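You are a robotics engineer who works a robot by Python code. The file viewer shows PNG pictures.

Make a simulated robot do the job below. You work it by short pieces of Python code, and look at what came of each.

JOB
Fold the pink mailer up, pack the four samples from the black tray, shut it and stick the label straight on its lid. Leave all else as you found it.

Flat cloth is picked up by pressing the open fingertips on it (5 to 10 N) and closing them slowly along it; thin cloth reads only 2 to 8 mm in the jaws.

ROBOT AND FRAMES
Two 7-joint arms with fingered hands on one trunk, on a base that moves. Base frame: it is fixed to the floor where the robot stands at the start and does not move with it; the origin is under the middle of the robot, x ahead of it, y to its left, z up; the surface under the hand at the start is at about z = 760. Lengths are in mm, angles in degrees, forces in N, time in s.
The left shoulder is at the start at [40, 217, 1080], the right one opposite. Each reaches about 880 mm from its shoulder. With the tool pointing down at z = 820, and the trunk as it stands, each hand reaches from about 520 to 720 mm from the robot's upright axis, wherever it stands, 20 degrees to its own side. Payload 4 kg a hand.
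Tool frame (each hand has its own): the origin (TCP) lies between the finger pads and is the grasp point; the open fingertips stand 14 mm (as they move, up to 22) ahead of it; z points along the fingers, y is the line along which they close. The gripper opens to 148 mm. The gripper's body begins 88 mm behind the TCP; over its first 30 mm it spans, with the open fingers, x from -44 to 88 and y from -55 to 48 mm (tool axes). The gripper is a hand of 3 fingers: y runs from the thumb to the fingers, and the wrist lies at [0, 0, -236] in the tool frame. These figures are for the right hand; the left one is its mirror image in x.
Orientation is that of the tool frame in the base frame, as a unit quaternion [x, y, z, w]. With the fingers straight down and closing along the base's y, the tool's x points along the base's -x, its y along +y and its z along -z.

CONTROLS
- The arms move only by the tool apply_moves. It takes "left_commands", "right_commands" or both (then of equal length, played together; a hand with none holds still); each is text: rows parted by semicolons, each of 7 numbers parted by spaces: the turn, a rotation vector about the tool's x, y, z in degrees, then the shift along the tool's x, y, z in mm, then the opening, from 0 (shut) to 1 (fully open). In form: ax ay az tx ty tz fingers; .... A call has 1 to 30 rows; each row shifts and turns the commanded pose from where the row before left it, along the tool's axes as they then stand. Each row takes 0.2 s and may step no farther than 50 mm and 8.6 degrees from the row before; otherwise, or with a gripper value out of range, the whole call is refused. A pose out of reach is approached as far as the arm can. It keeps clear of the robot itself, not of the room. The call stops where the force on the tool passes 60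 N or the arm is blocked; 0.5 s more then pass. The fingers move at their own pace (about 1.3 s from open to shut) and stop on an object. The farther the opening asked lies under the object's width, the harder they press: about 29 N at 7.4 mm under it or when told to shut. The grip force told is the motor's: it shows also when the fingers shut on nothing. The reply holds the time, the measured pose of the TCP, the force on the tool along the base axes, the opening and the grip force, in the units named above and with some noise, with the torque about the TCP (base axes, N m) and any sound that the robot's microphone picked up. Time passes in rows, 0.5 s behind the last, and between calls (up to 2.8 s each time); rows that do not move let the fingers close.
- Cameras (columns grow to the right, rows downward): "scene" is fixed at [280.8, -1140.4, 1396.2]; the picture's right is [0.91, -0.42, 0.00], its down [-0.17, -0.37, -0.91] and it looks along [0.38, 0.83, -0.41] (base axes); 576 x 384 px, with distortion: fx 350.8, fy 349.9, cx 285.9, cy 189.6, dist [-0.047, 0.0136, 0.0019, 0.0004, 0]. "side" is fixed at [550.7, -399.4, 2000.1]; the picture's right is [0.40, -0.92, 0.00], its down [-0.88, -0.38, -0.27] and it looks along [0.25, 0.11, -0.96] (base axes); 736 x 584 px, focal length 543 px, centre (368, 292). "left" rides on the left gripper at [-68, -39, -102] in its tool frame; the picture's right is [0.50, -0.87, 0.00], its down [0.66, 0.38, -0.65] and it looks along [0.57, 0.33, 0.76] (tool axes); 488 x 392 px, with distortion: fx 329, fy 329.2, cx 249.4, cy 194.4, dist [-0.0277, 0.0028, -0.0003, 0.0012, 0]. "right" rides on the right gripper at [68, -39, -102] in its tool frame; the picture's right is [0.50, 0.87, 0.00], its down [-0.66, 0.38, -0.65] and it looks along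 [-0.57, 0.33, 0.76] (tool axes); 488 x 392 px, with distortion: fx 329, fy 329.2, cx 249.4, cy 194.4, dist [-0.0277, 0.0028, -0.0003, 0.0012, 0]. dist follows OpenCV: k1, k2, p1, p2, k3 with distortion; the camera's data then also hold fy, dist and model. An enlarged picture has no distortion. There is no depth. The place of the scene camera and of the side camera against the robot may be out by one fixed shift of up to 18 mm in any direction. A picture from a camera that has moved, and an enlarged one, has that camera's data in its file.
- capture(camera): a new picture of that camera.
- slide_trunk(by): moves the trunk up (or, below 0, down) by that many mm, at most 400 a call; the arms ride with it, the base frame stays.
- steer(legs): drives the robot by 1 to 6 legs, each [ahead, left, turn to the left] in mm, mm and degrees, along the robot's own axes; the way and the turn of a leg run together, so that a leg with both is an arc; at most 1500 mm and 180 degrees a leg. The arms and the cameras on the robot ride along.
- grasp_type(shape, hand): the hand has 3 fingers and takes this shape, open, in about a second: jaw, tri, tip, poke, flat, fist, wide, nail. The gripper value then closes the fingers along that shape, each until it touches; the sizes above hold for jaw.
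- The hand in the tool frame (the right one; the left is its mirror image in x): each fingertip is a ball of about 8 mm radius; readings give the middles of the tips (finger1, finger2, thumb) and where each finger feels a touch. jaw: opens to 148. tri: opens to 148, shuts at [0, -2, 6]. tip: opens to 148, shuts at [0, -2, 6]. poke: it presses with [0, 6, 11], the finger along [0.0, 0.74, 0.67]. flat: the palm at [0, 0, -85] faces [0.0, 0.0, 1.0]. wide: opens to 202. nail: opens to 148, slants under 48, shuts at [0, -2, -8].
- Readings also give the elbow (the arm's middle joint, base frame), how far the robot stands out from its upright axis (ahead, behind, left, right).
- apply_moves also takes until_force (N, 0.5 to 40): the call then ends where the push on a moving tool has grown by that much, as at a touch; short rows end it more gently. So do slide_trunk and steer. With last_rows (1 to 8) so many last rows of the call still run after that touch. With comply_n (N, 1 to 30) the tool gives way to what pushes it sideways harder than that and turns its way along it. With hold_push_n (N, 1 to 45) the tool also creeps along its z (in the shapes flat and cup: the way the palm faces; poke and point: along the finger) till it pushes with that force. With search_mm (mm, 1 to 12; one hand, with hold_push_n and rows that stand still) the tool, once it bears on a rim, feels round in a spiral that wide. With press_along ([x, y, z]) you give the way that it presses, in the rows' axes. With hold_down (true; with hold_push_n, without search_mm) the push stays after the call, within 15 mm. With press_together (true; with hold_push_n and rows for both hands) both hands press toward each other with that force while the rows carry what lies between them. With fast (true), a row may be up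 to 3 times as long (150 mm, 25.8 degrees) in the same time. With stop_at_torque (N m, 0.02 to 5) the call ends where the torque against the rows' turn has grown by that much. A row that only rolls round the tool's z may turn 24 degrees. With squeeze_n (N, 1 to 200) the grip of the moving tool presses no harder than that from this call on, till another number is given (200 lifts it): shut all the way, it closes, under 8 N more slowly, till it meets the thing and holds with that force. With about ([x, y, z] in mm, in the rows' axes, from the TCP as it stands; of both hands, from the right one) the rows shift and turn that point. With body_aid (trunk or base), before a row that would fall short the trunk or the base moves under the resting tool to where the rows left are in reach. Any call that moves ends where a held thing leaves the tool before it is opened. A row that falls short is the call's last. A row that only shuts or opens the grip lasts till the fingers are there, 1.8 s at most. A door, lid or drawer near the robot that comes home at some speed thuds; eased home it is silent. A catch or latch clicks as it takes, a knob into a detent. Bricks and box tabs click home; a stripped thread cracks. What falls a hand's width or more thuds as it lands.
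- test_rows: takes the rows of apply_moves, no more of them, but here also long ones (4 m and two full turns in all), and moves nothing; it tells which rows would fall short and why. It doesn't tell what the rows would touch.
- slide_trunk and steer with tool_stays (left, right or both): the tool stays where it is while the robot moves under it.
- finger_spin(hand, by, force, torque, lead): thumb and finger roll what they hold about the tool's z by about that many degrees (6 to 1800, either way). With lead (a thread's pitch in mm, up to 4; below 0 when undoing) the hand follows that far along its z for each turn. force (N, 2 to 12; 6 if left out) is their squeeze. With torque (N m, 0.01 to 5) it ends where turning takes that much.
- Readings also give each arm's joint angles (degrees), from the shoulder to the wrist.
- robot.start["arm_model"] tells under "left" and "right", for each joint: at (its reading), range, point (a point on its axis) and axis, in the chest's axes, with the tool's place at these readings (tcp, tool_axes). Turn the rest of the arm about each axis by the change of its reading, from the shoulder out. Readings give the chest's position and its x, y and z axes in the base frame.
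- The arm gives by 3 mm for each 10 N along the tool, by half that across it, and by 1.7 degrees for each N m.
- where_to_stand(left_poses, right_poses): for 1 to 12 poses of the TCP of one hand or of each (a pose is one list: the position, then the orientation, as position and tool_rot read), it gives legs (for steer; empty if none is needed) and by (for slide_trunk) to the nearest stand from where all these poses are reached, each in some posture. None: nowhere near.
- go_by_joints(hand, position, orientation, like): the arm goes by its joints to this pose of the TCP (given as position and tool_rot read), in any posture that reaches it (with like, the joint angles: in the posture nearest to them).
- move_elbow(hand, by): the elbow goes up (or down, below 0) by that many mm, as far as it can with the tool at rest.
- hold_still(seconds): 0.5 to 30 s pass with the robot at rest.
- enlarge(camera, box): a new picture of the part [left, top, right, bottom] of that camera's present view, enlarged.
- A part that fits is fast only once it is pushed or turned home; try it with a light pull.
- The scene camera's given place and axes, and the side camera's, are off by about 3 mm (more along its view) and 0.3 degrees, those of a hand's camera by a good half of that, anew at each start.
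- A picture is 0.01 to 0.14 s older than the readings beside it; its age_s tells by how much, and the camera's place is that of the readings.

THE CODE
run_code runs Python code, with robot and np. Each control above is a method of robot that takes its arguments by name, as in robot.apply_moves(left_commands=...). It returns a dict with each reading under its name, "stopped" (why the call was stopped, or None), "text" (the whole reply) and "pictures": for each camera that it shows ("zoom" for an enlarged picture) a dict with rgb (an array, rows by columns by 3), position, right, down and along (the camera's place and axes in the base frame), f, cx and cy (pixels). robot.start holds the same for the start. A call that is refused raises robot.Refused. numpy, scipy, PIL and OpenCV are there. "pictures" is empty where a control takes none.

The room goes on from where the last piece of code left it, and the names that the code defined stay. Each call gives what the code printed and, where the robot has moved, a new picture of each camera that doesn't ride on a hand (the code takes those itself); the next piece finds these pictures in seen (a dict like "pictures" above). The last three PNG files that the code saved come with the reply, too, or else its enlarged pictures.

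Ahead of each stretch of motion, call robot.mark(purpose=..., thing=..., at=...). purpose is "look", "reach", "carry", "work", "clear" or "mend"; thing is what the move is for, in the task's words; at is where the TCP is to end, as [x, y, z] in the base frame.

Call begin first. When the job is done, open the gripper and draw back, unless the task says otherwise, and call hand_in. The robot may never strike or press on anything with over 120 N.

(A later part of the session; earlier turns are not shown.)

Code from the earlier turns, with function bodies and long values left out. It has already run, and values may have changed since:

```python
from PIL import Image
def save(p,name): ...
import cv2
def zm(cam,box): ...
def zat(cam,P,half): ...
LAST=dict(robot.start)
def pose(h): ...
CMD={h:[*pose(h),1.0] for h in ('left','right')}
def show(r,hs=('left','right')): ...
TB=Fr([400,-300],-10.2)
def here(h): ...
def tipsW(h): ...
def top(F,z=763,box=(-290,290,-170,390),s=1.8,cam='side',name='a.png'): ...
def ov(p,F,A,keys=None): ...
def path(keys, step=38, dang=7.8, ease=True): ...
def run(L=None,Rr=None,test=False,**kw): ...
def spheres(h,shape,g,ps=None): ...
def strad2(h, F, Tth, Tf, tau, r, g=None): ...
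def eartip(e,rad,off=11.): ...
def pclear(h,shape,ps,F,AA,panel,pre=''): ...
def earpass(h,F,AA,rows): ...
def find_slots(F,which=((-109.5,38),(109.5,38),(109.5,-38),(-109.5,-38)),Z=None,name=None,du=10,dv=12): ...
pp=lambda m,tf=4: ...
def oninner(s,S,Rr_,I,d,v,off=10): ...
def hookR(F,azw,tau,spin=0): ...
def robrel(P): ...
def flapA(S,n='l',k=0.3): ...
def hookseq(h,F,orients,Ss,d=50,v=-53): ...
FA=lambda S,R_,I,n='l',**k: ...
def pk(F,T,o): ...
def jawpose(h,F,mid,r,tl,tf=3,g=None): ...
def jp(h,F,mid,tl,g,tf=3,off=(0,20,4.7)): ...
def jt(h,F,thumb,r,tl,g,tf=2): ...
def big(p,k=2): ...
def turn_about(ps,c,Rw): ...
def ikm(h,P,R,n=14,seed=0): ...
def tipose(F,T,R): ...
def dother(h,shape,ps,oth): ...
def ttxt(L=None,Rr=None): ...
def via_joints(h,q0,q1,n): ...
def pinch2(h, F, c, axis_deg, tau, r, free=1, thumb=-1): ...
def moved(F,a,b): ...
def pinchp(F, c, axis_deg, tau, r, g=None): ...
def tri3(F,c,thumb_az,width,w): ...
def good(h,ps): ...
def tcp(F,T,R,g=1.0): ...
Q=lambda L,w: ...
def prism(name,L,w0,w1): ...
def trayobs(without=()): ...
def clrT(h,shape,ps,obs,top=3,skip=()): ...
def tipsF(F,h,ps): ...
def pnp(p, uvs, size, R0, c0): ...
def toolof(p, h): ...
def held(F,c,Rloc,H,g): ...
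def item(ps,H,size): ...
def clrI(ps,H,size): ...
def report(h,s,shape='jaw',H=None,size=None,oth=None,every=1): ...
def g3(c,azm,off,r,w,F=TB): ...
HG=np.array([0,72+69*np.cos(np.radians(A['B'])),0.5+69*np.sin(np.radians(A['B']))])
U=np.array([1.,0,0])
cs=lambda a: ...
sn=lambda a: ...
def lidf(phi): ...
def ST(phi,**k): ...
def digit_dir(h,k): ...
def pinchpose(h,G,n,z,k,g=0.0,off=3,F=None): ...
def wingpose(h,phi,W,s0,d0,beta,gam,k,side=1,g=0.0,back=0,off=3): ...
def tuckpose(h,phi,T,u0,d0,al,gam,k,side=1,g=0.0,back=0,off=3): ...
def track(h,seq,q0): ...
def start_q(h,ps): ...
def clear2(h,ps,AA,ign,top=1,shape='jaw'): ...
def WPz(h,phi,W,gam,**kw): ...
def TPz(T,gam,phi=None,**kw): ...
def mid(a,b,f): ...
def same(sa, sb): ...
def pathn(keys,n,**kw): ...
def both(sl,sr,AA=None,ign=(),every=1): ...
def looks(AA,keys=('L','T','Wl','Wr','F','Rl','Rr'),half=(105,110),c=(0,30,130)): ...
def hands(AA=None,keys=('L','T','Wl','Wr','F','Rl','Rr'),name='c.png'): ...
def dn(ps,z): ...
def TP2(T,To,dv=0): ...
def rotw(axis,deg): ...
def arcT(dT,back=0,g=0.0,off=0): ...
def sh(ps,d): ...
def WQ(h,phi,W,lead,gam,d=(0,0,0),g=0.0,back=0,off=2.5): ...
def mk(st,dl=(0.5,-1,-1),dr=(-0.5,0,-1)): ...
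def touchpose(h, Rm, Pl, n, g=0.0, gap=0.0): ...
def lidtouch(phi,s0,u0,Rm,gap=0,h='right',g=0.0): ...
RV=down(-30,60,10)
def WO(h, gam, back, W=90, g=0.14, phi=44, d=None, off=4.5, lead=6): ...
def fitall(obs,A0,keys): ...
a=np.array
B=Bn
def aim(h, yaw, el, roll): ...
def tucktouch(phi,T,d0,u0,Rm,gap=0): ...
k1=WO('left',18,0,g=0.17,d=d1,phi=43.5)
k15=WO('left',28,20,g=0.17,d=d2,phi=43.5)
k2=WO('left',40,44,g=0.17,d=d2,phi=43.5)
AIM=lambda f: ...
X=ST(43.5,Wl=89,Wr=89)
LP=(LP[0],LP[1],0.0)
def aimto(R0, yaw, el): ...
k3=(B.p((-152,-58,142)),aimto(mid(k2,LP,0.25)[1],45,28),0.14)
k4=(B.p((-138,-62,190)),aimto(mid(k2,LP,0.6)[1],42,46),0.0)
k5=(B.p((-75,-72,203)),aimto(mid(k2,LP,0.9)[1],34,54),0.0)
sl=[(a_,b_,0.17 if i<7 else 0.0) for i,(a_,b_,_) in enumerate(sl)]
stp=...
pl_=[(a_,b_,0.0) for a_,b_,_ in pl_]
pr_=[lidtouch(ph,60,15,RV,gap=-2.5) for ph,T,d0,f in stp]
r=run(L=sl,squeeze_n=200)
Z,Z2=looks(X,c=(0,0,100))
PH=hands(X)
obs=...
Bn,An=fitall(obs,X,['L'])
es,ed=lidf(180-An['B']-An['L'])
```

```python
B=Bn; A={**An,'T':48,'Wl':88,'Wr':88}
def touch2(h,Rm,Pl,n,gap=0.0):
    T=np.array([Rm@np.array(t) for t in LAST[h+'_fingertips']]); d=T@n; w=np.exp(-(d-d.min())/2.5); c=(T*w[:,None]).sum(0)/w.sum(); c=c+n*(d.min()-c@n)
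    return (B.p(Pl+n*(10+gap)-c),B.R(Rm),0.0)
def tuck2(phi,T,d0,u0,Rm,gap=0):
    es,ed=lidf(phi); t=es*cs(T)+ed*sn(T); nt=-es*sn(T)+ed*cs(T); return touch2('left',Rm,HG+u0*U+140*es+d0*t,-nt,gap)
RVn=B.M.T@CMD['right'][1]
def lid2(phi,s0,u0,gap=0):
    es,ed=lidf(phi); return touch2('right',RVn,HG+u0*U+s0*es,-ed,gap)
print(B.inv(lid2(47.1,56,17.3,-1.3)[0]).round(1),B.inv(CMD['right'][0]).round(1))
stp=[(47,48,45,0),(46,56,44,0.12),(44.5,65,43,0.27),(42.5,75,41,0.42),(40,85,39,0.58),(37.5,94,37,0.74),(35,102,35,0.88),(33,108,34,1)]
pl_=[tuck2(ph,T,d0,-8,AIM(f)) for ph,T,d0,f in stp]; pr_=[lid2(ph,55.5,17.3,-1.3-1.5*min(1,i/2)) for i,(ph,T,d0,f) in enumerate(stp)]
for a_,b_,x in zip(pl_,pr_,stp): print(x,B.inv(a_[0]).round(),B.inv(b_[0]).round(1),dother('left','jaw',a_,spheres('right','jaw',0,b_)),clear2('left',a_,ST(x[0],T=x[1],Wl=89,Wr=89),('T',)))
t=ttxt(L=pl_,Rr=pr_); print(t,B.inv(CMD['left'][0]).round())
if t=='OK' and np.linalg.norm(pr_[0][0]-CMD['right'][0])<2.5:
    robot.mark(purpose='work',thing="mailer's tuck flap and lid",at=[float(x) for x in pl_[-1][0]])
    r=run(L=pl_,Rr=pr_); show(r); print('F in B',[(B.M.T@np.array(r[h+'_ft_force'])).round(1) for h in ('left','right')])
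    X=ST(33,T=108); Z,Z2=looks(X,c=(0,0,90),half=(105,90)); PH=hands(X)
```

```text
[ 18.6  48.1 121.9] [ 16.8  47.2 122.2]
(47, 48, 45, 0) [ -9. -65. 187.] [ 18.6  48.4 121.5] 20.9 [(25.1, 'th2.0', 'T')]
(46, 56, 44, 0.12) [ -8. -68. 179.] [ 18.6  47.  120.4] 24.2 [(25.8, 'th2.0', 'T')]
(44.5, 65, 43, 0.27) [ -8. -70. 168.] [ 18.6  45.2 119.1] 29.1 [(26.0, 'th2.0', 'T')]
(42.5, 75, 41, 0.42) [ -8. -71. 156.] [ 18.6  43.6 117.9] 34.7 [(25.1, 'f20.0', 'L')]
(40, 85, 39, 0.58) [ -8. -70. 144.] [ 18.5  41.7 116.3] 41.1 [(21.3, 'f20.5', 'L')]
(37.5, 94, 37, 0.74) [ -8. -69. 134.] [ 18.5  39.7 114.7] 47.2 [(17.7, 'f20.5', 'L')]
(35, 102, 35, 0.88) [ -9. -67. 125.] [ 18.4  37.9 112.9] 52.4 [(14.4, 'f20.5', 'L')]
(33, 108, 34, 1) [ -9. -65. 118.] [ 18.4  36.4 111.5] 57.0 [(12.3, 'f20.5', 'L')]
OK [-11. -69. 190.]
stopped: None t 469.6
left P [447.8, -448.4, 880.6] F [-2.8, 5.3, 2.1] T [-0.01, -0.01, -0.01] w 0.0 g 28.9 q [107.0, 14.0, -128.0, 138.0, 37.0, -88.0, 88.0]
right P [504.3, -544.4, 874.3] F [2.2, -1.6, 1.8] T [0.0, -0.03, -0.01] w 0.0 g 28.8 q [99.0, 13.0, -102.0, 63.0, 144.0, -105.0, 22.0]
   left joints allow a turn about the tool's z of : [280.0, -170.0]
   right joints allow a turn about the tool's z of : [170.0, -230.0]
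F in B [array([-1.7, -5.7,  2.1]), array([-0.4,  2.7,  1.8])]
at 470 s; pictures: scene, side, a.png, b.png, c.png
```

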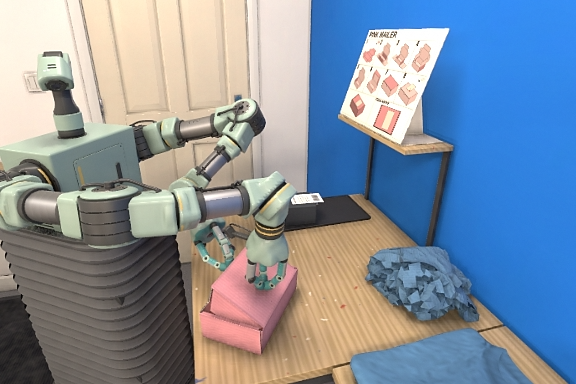

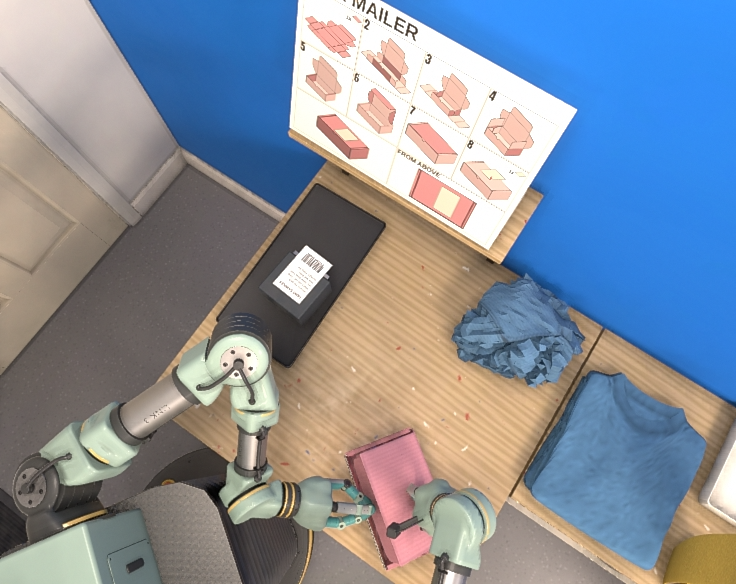

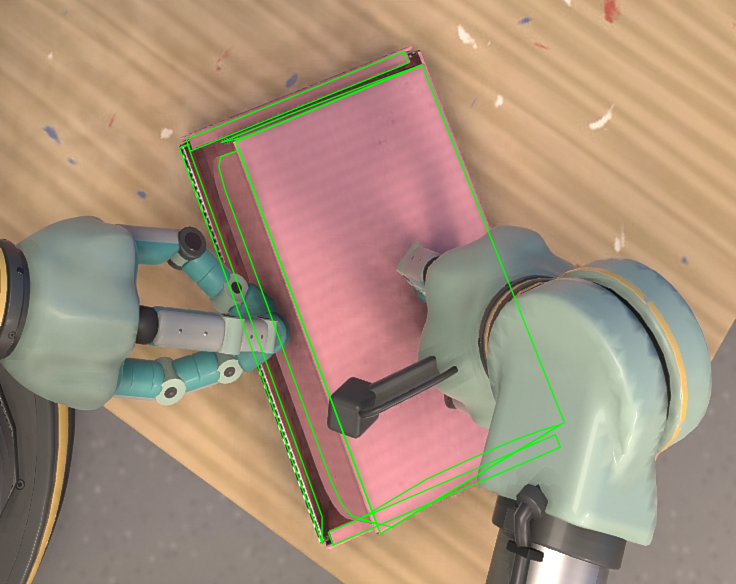

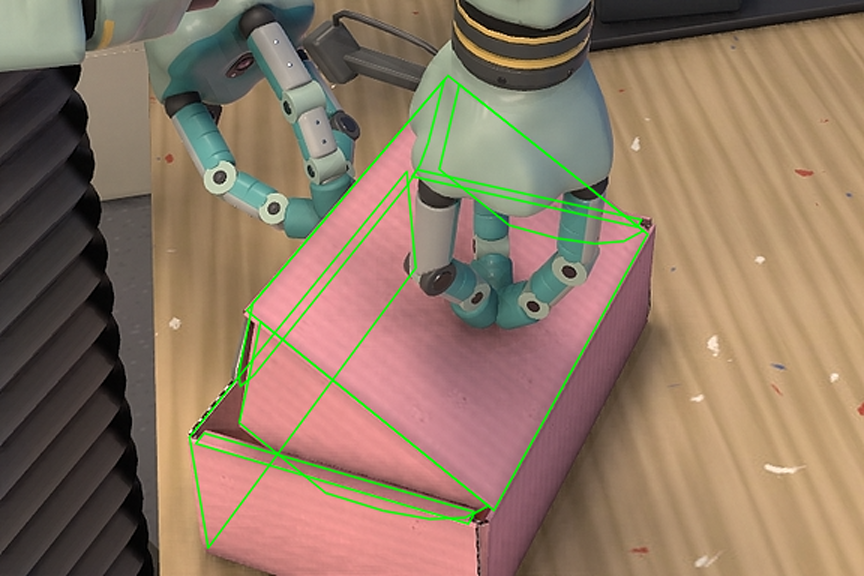

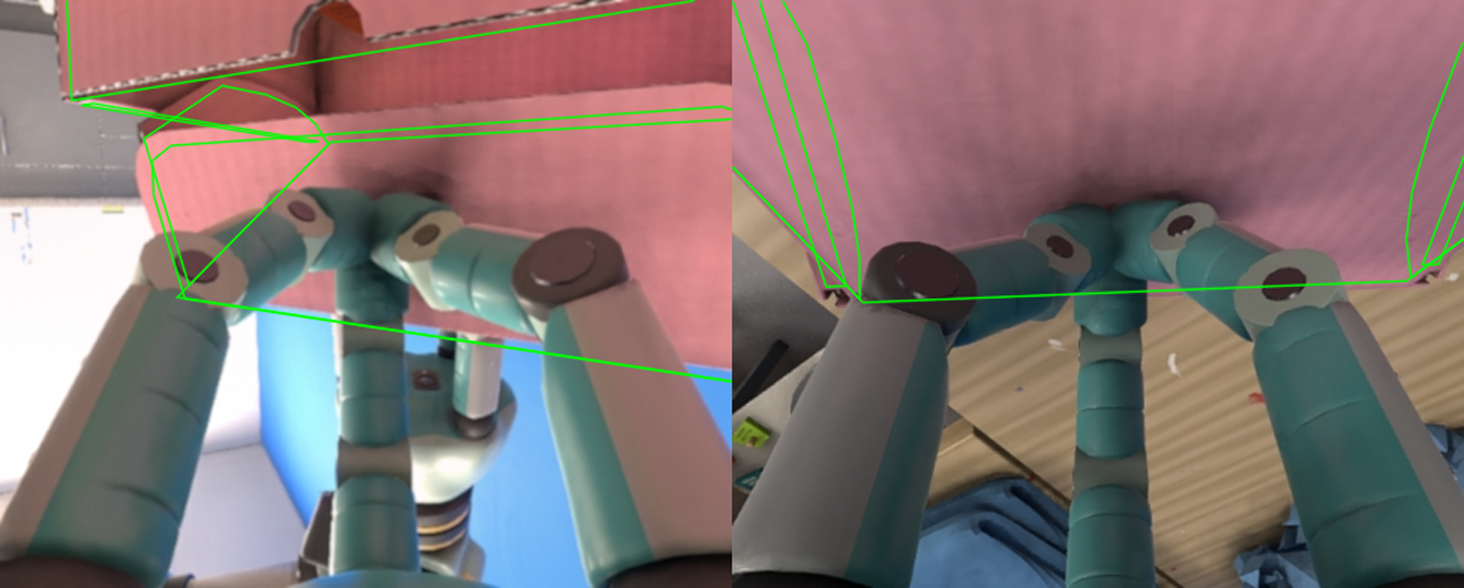

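```python
stp=[(31,111,34,1),(28,111,33.5,1),(25,111,33,1),(22.5,111,32,1),(20.5,110,31,1)]
pl_=[tuck2(ph,T,d0,-8,AIM(f)) for ph,T,d0,f in stp]; pr_=[lid2(ph,55.5,17.3,-3.2) for i,(ph,T,d0,f) in enumerate(stp)]
for a_,b_,x in zip(pl_,pr_,stp): print(x,B.inv(a_[0]).round(),B.inv(b_[0]).round(1),clear2('left',a_,ST(x[0],T=x[1],Wl=89,Wr=89),('T',)))
t=ttxt(L=pl_,Rr=pr_); print(t)
if t=='OK':
    r=run(L=pl_,Rr=pr_,until_force=8); show(r); print('F in B',[(B.M.T@np.array(r[h+'_ft_force'])).round(1) for h in ('left','right')])
    X=ST(20.5,T=104); Z,Z2=looks(X,c=(0,0,90),half=(105,90)); PH=hands()
```

```text
(31, 111, 34, 1) [-10. -65. 111.] [ 18.9  34.7 109.8] [(10.7, 'f21.0', 'L')]
(28, 111, 33.5, 1) [-10. -67. 104.] [ 18.9  32.6 107.5] [(9.4, 'f21.0', 'L')]
(25, 111, 33, 1) [-10. -69.  97.] [ 18.8  30.7 105.1] [(8.0, 'f21.0', 'L')]
(22.5, 111, 32, 1) [-10. -70.  92.] [ 18.7  29.2 103. ] [(6.4, 'f10.0', 'F')]
(20.5, 110, 31, 1) [-10. -71.  88.] [ 18.7  28.  101.3] [(2.4, 'f10.0', 'F')]
OK
stopped: None t 471.4
left P [444.6, -443.9, 851.0] F [-4.2, 2.5, 0.4] T [-0.01, 0.04, -0.06] w 0.0 g 29.0 q [99.0, 15.0, -127.0, 137.0, 35.0, -93.0, 85.0]
right P [497.1, -538.0, 864.2] F [3.6, -2.0, 4.9] T [-0.01, -0.03, -0.02] w 0.0 g 27.9 q [98.0, 14.0, -102.0, 67.0, 142.0, -103.0, 23.0]
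   left joints allow a turn about the tool's z of : [280.0, -170.0]
   right joints allow a turn about the tool's z of : [170.0, -230.0]
F in B [array([ 1.2, -4.7,  0.4]), array([-1.1,  4. ,  4.9])]
at 471 s; pictures: scene, side, a.png, b.png, c.png
```

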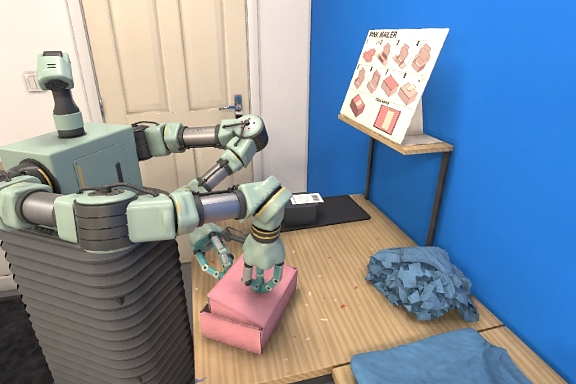

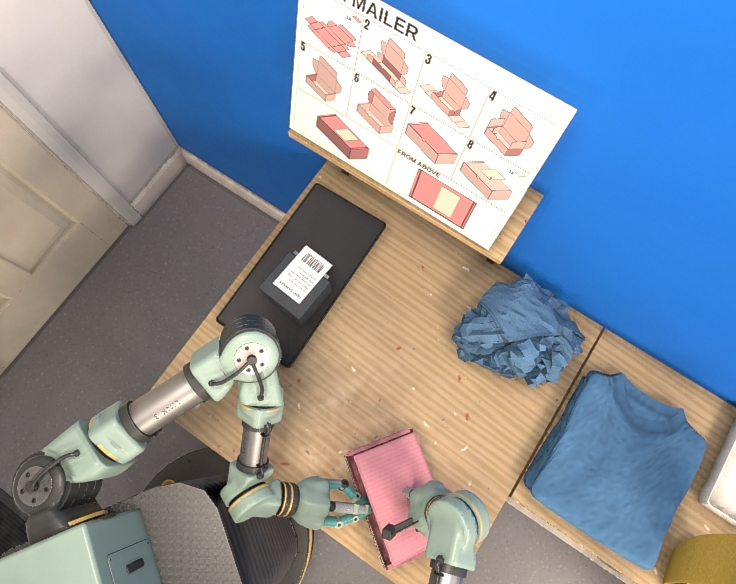

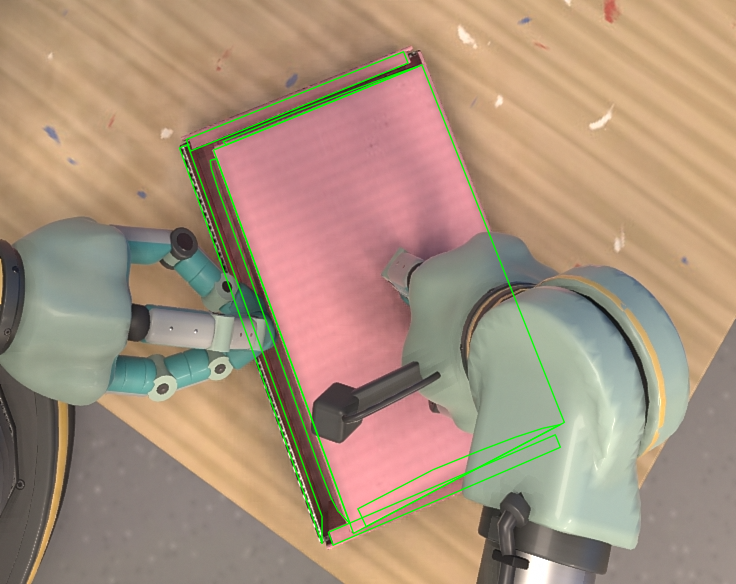

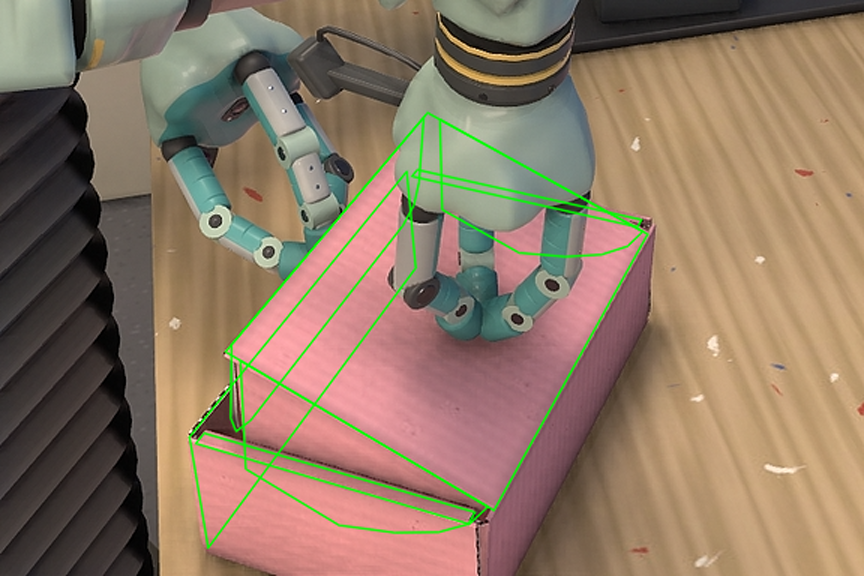

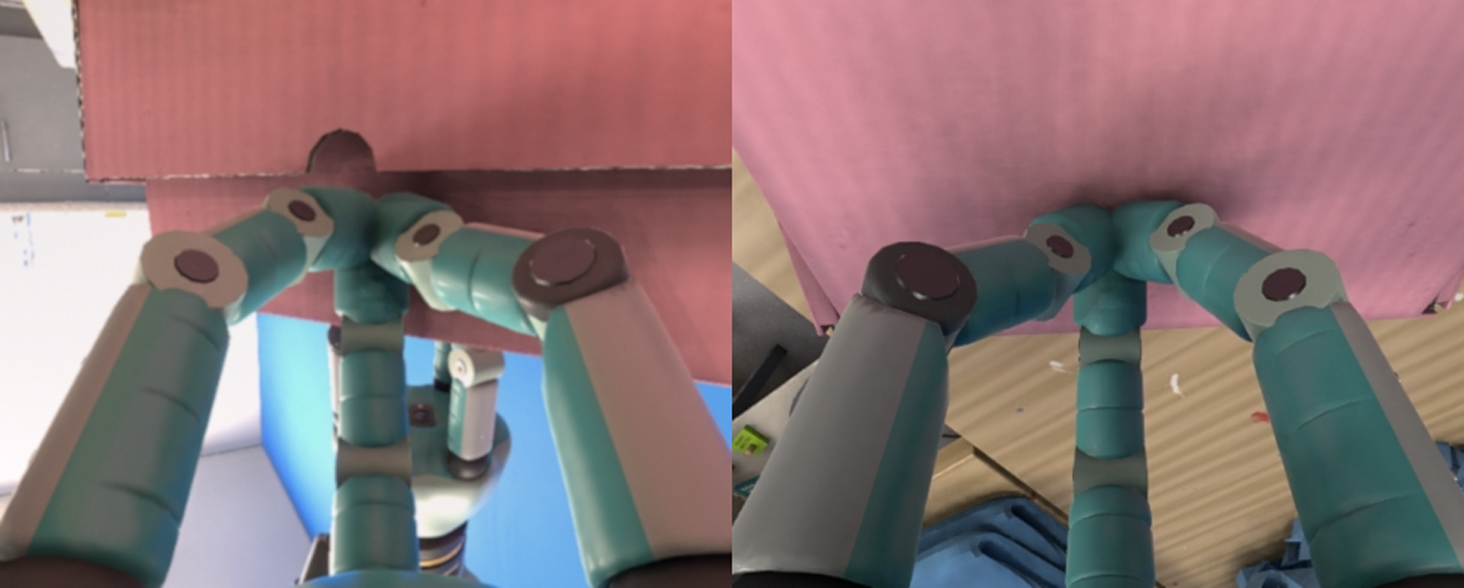

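```python
L0=here('left')
kl=[L0,(L0[0]+B.d((-6,-10,5)),aimto(L0[1],35,32),0.0),(B.p((-55,-92,120)),aimto(L0[1],48,34),0.0),(B.p((-130,-85,140)),aimto(L0[1],62,34),0.0)]
sl=path(kl,step=22,dang=6)
phs=[20,19,17,14,11,8,5,2,0,-1.5]
pr_=[lid2(ph,55.5,17.3,-3.2) for ph in phs]
both(sl,pr_,[ST(ph,T=98) for ph in phs]); t=ttxt(L=sl,Rr=pr_); print(t)
```

```text
0 [-18. -83.  94.] [ 103   19 -129  139   30  -81   81] 0 [(3.9, 'th0.0', 'T')] | [ 19.  28. 101.] [  98   14 -102   67  143 -103   23] 0 [(-4.1, 'th0.0', 'L')] 74.6
1 [-32. -89. 105.] [ 106   24 -131  140   24  -70   76] 0 [(12.3, 'th0.0', 'T')] | [ 19.  27. 101.] [  98   15 -102   67  143 -103   23] 0 [(-4.1, 'th0.0', 'L')] 78.5
2 [-48. -91. 116.] [ 110   30 -132  140   20  -58   71] 0 [(16.4, 'th0.0', 'T')] | [19. 26. 99.] [  98   15 -102   67  142 -103   23] 0 [(-4.0, 'th0.0', 'L')] 82.9
3 [-65. -93. 124.] [ 113   35 -135  139   15  -46   67] 0 [(20.0, 'th0.0', 'L')] | [19. 25. 96.] [  97   15 -102   68  142 -102   23] 0 [(-4.0, 'th0.0', 'L')] 87.9
4 [-83. -93. 131.] [ 116   40 -137  138   11  -35   62] 0 [(26.7, 'th0.0', 'L')] | [19. 23. 93.] [  97   15 -102   68  142 -102   23] 0 [(-3.9, 'th0.0', 'L')] 95.1
5 [-102.  -91.  136.] [ 119   44 -139  135    8  -24   58] 0 [(34.6, 'th0.0', 'L')] | [19. 22. 91.] [  97   15 -102   69  141 -101   24] 0 [(-3.5, 'th0.0', 'L')] 104.0
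6 [-121.  -87.  139.] [ 121   47 -142  132    4  -14   54] 0 [(44.9, 'th0.0', 'L')] | [19. 21. 88.] [  97   15 -102   69  141 -101   24] 0 [(-3.1, 'f20.0', 'L')] 114.4
7 [-130.  -85.  140.] [ 122   48 -143  130    3   -8   53] 0 [(53.9, 'th0.0', 'Sl')] | [19. 20. 85.] [  97   15 -102   69  141 -101   24] 0 [(-3.2, 'f20.0', 'L')] 119.8
8 [-130.  -85.  140.] [ 122   48 -143  130    3   -8   53] 0 [(53.9, 'th0.0', 'Sl')] | [19. 20. 84.] [  96   15 -102   70  140 -100   24] 0 [(-3.3, 'f20.0', 'L')] 119.6
9 [-130.  -85.  140.] [ 122   48 -143  130    3   -8   53] 0 [(53.9, 'th0.0', 'Sl')] | [19. 19. 82.] [  96   15 -102   70  140 -100   24] 0 [(-3.3, 'f20.0', 'L')] 119.5
OK
at 471 s; pictures: scene, side
```

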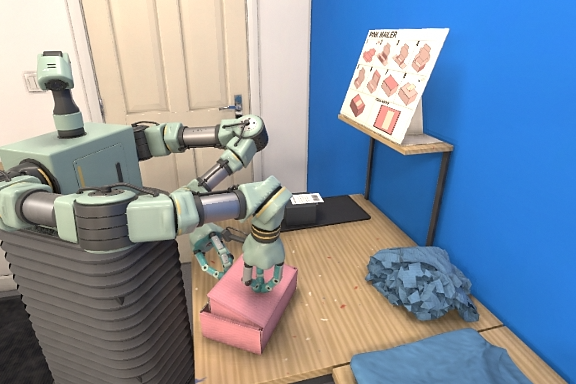

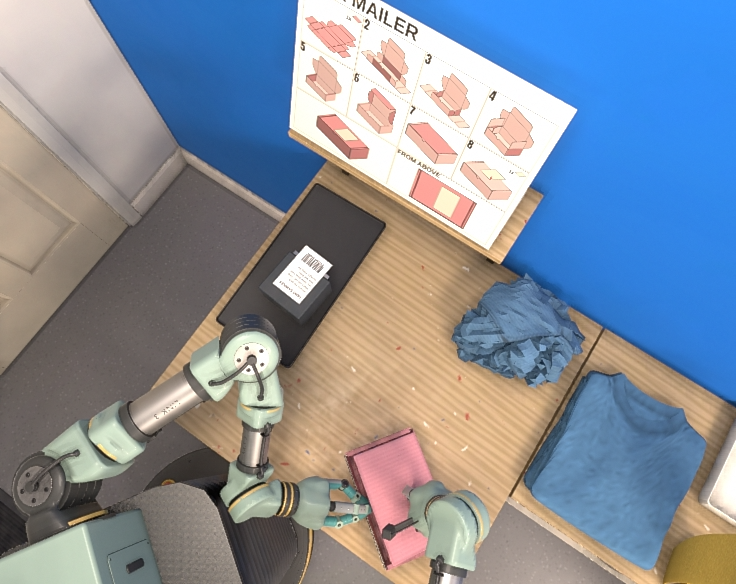

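```python
kl=[L0,(L0[0]+B.d((-6,-10,5)),aimto(L0[1],35,32),0.0),(B.p((-45,-91,116)),aimto(L0[1],44,35),0.0),(B.p((-75,-85,138)),aimto(L0[1],48,38),0.0)]
sl=path(kl,step=18,dang=5); t=ttxt(L=sl,Rr=pr_); print(t,len(sl))
if t=='OK':
    robot.mark(purpose='work',thing="mailer's lid",at=[float(x) for x in pr_[-1][0]])
    r=run(L=sl,Rr=pr_,until_force=14); show(r); print('F in B',[(B.M.T@np.array(r[h+'_ft_force'])).round(1) for h in ('left','right')])
    print([B.inv(x).round(1) for x in tipsW('right')])
    X=ST(0,T=88); Z,Z2=looks(X,c=(0,0,70),half=(105,90)); PH=hands()
```

```text
OK 6
stopped: None t 476.7
left P [483.0, -389.3, 900.8] F [0.3, 0.9, 0.2] T [0.0, -0.01, 0.0] w 0.0 g 29.4 q [115.0, 37.0, -130.0, 139.0, 31.0, -46.0, 55.0]
right P [491.2, -531.6, 847.3] F [1.7, -2.2, 5.8] T [-0.04, -0.06, -0.03] w 0.0 g 29.2 q [96.0, 16.0, -102.0, 70.0, 140.0, -100.0, 24.0]
   left joints allow a turn about the tool's z of : [250.0, -150.0]
   right joints allow a turn about the tool's z of : [170.0, -230.0]
F in B [array([-0.8, -0.4,  0.2]), array([0.3, 2.8, 5.8])]
[array([13.4, 16.7, 80.8]), array([19.2, 25.3, 78.8]), array([23.2, 17.3, 81.3])]
at 477 s; pictures: scene, side, a.png, b.png, c.png
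```

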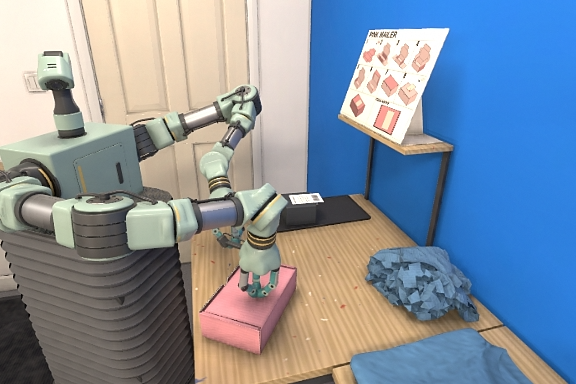

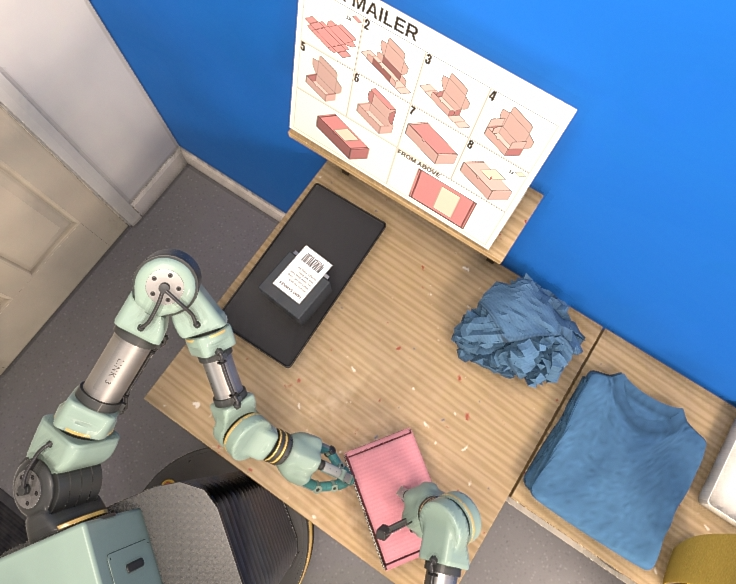

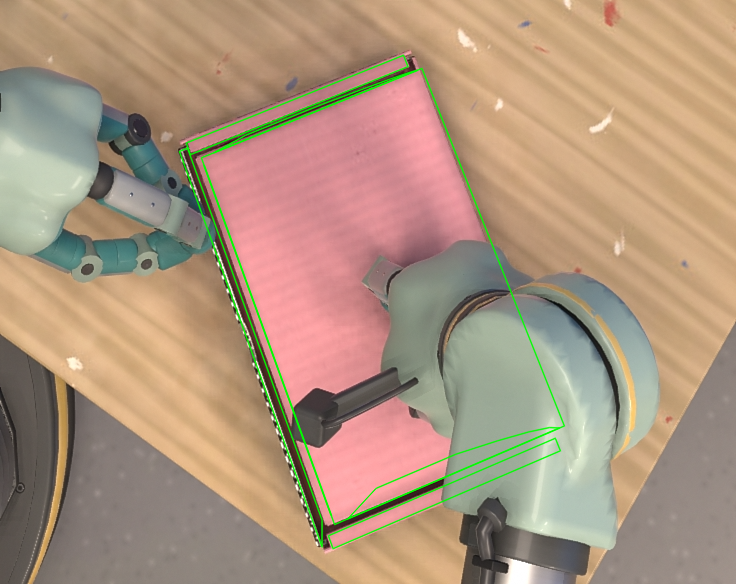

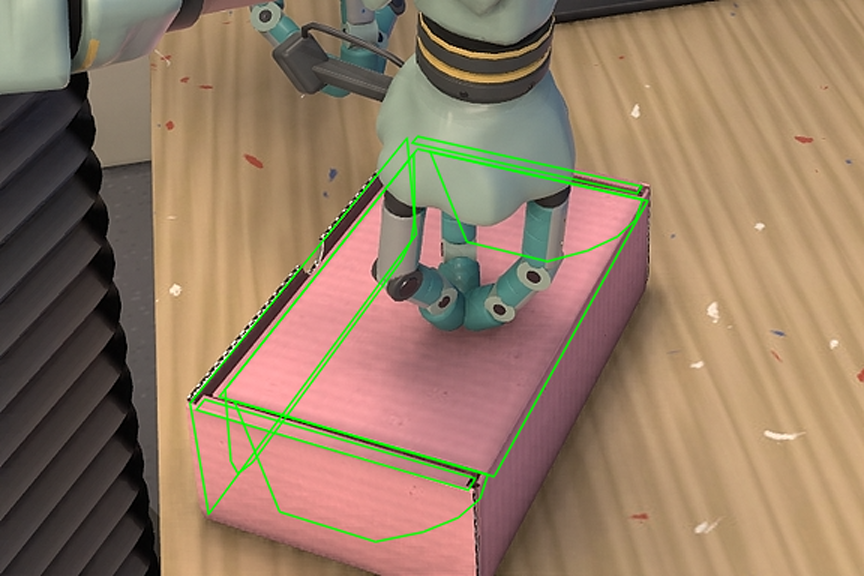

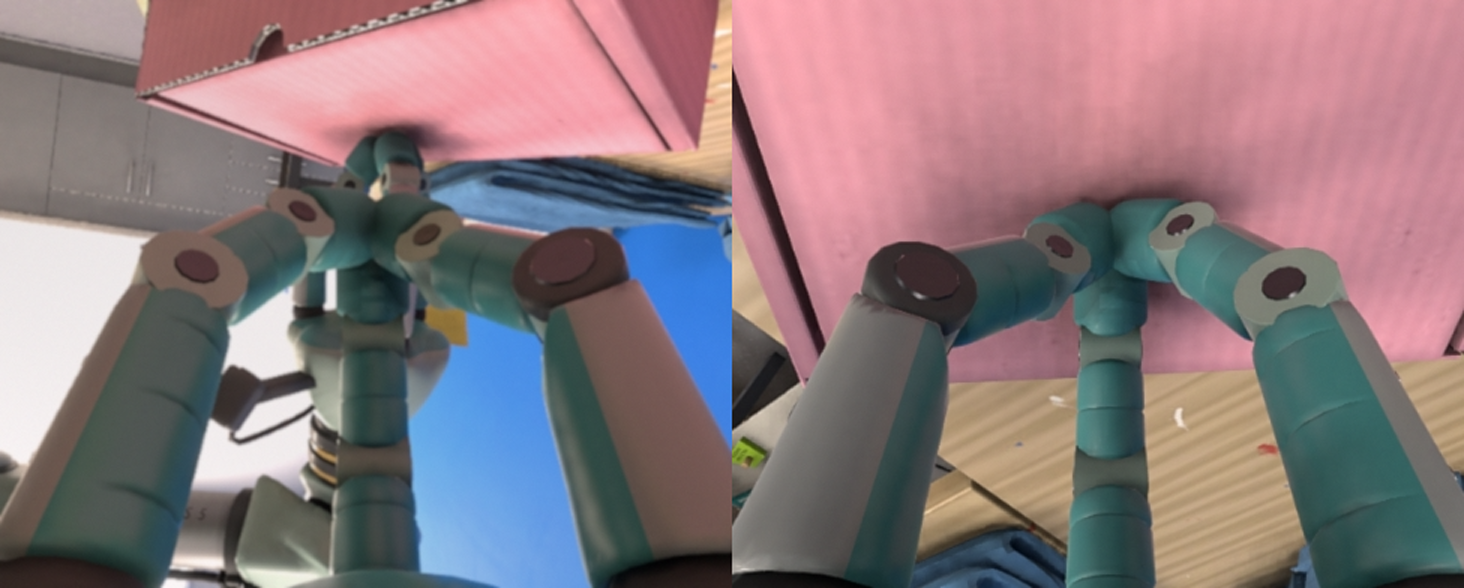

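```python
P,R,g=here('right')
r=run(Rr=[(P+[0,0,-z],R,0.0) for z in (2,4,6,8)],until_force=9); print(r['stopped'],(B.M.T@np.array(r['right_ft_force'])).round(1),[B.inv(x).round(1) for x in tipsW('right')],{k:v for k,v in r.items() if 'sound' in k or 'hear' in k})
Z2=zat('scene',B.p((60,-20,60)),55); Image.fromarray(big(Z2,1.5)).save('a.png')
P,R,g=here('right')
robot.mark(purpose='clear',thing="mailer's lid",at=[float(x) for x in P+B.d((30,-20,50))])
sr=path([(P,R,0.0),(P+[0,0,12],R,0.0),(P+B.d((30,-20,50)),R,0.0)],step=18)
r=run(Rr=sr); show(r,('right',))
Z2=zat('scene',B.p((60,-20,60)),55); Image.fromarray(big(Z2,1.5)).save('b.png'); PH=hands()
```

```text
stopped in row 4 (right hand): the force on the tool changed by as much as was asked; the commanded pose now lies on the row's line, as far along as the tool got [ 0.4 -0.6  3.2] [array([14.1, 16.9, 80.2]), array([20.1, 26. , 80. ]), array([23.8, 17.5, 80.7])] {}
stopped: None t 479.7
right P [456.1, -535.6, 895.4] F [-0.1, 0.1, 0.1] T [-0.01, 0.0, 0.0] w 0.0 g 28.8 q [102.0, 22.0, -102.0, 79.0, 144.0, -103.0, 28.0]
   right joints allow a turn about the tool's z of : [170.0, -240.0]
at 480 s; pictures: scene, side, a.png, b.png, c.png
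```

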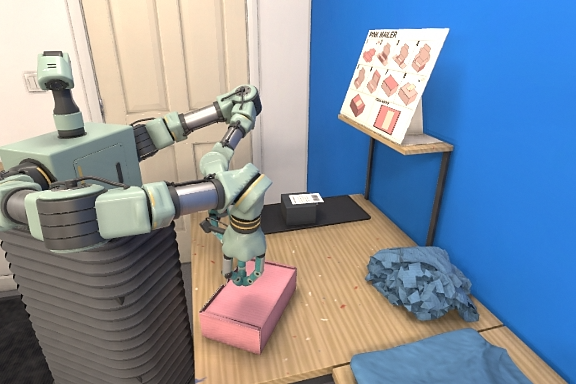

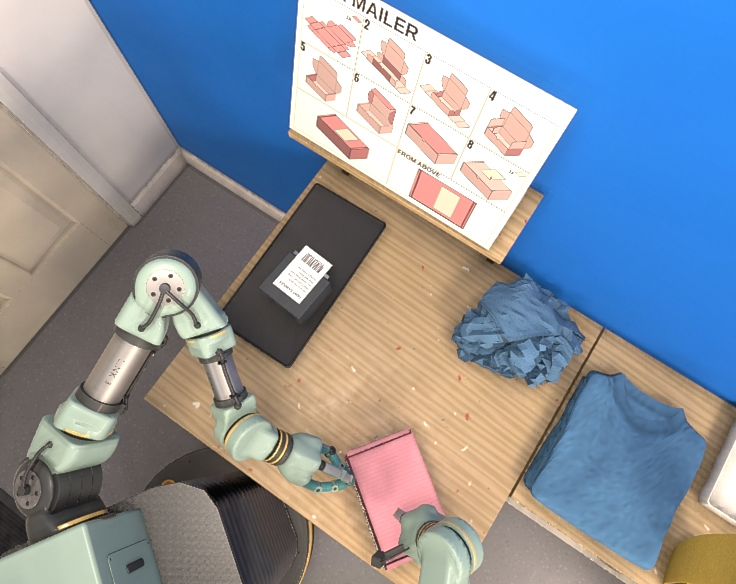

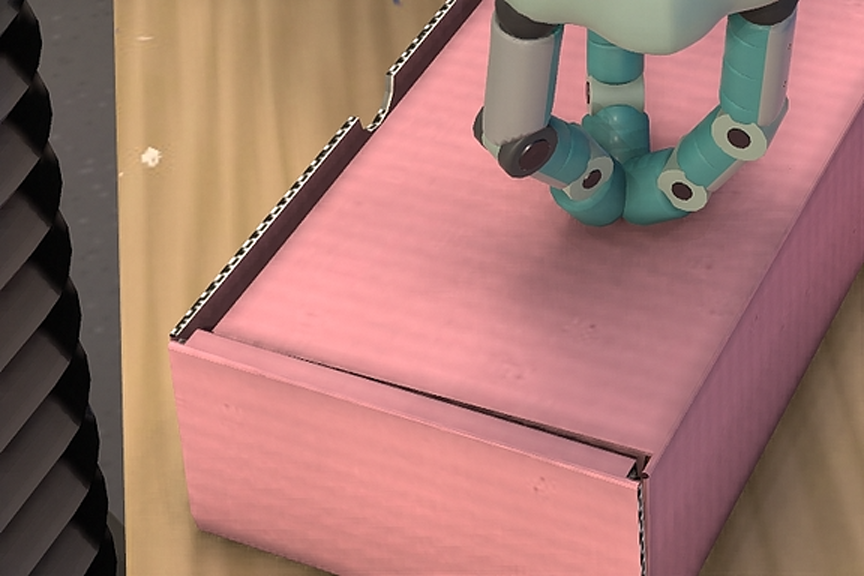

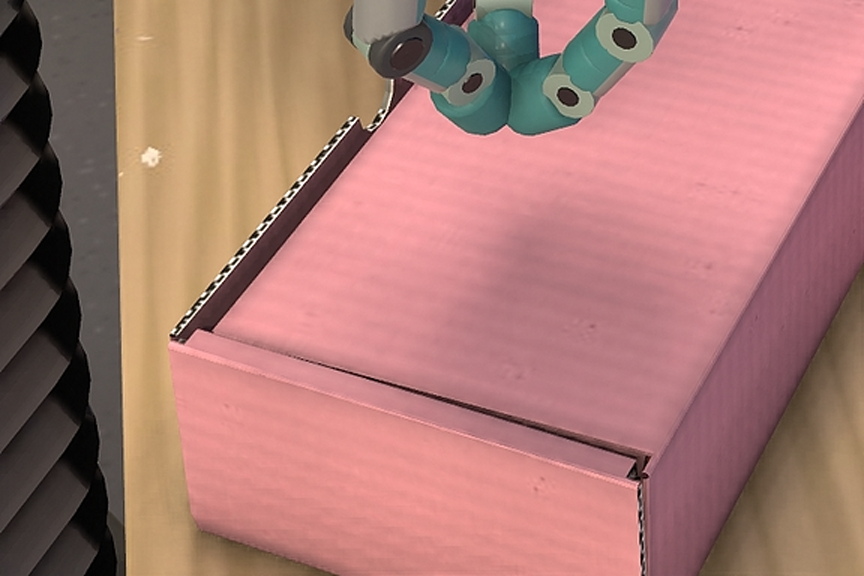

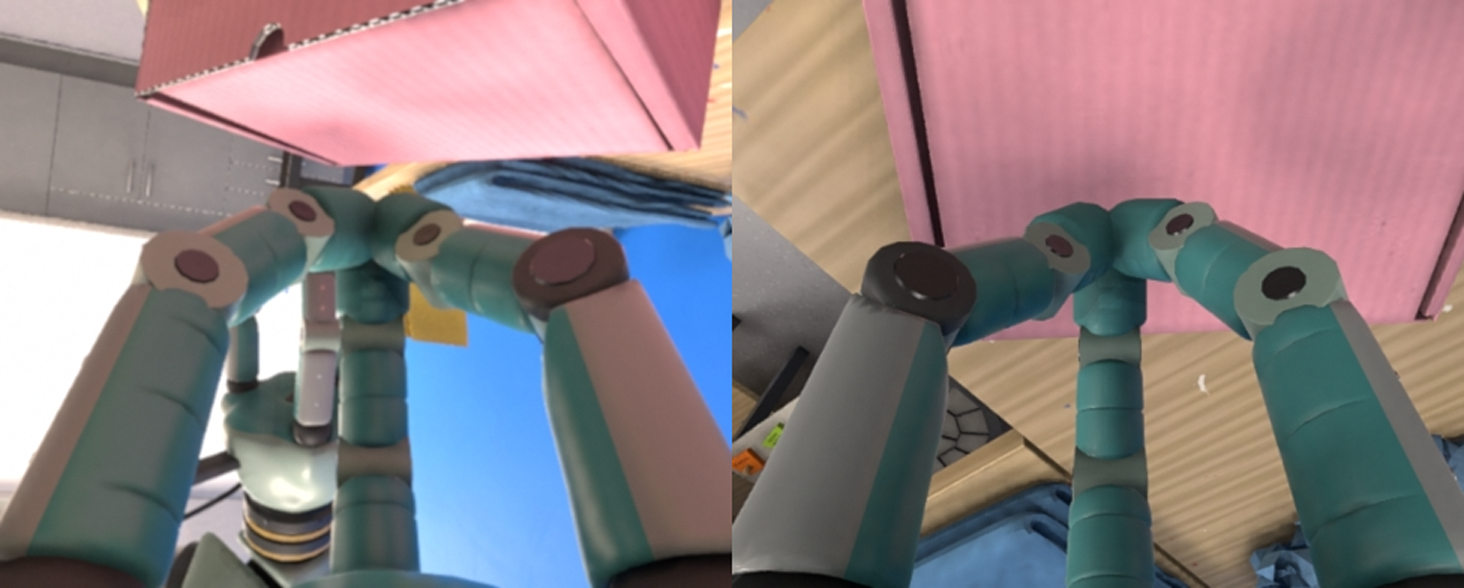

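```python
Z=top(TB,z=761+79.4,box=(-340,-160,300,490),s=4.5,name='a.png')
Z2=zat('scene',TB.p((-245,420,70)),24); Image.fromarray(big(Z2,1.7)).save('b.png')
Z3=zm('side',[395,135,535,246]); save(Z3,'c.png')
```

```text
at 480 s; pictures: a.png, b.png, c.png
```

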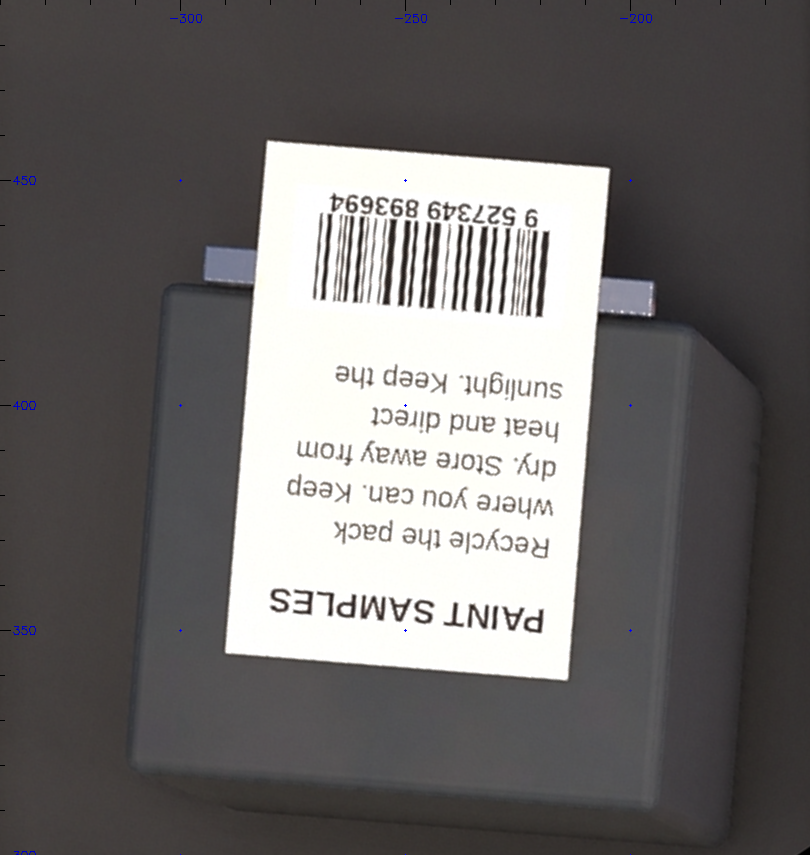

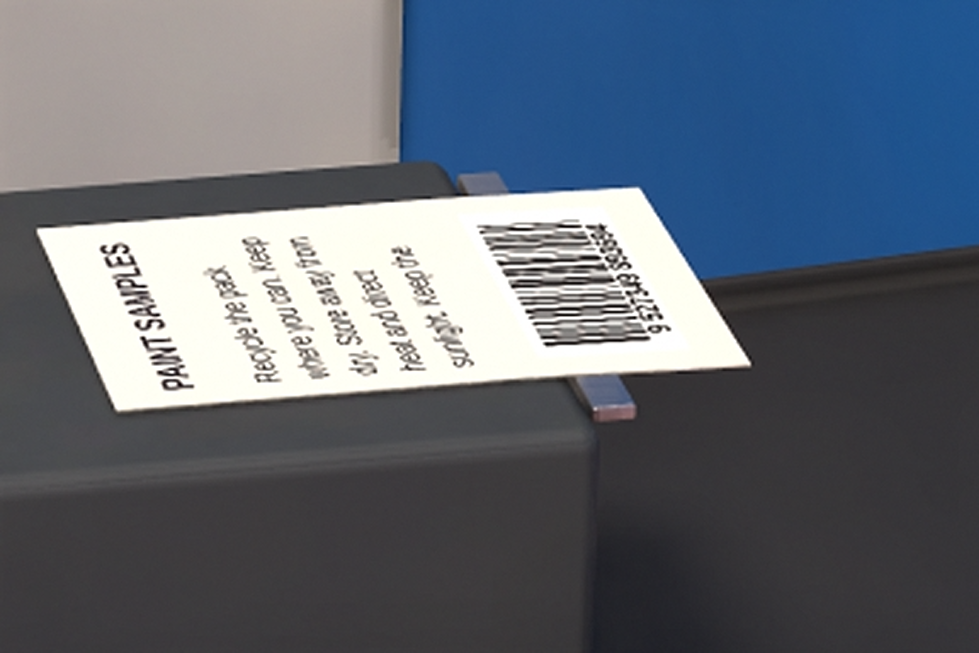

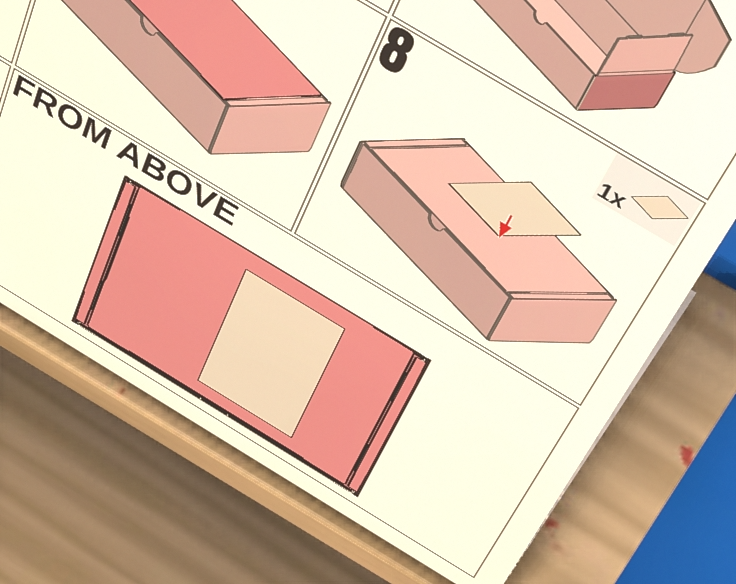

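```python
src=np.float32([(124,177),(431,360),(358,496),(72,321)]); dst=np.float32([(-117.5,74),(117.5,74),(117.5,-74),(-117.5,-74)])
Hm=cv2.getPerspectiveTransform(src,dst); L4=cv2.perspectiveTransform(np.float32([[(247,270),(344,329),(293,437),(198,380)]]),Hm)[0]; print(L4.round(1),L4.mean(0))
S=np.array([[3,0,450],[0,-3,330],[0,0,1.]]); Image.fromarray(cv2.warpPerspective(Z3['rgb'],S@Hm,(900,660),flags=cv2.INTER_CUBIC)).save('a.png')
Z4=zat('scene',TB.p((-130,590,420)),45); Image.fromarray(big(Z4,1.6)).save('b.png')
Z5=zm('side',[295,95,415,190]); save(Z5,'c.png')
```

```text
[[-16.6  58.5]
 [ 58.2  57.7]
 [ 59.3 -57.2]
 [-17.6 -58. ]] [20.808775  0.228405]
at 480 s; pictures: a.png, b.png, c.png
```

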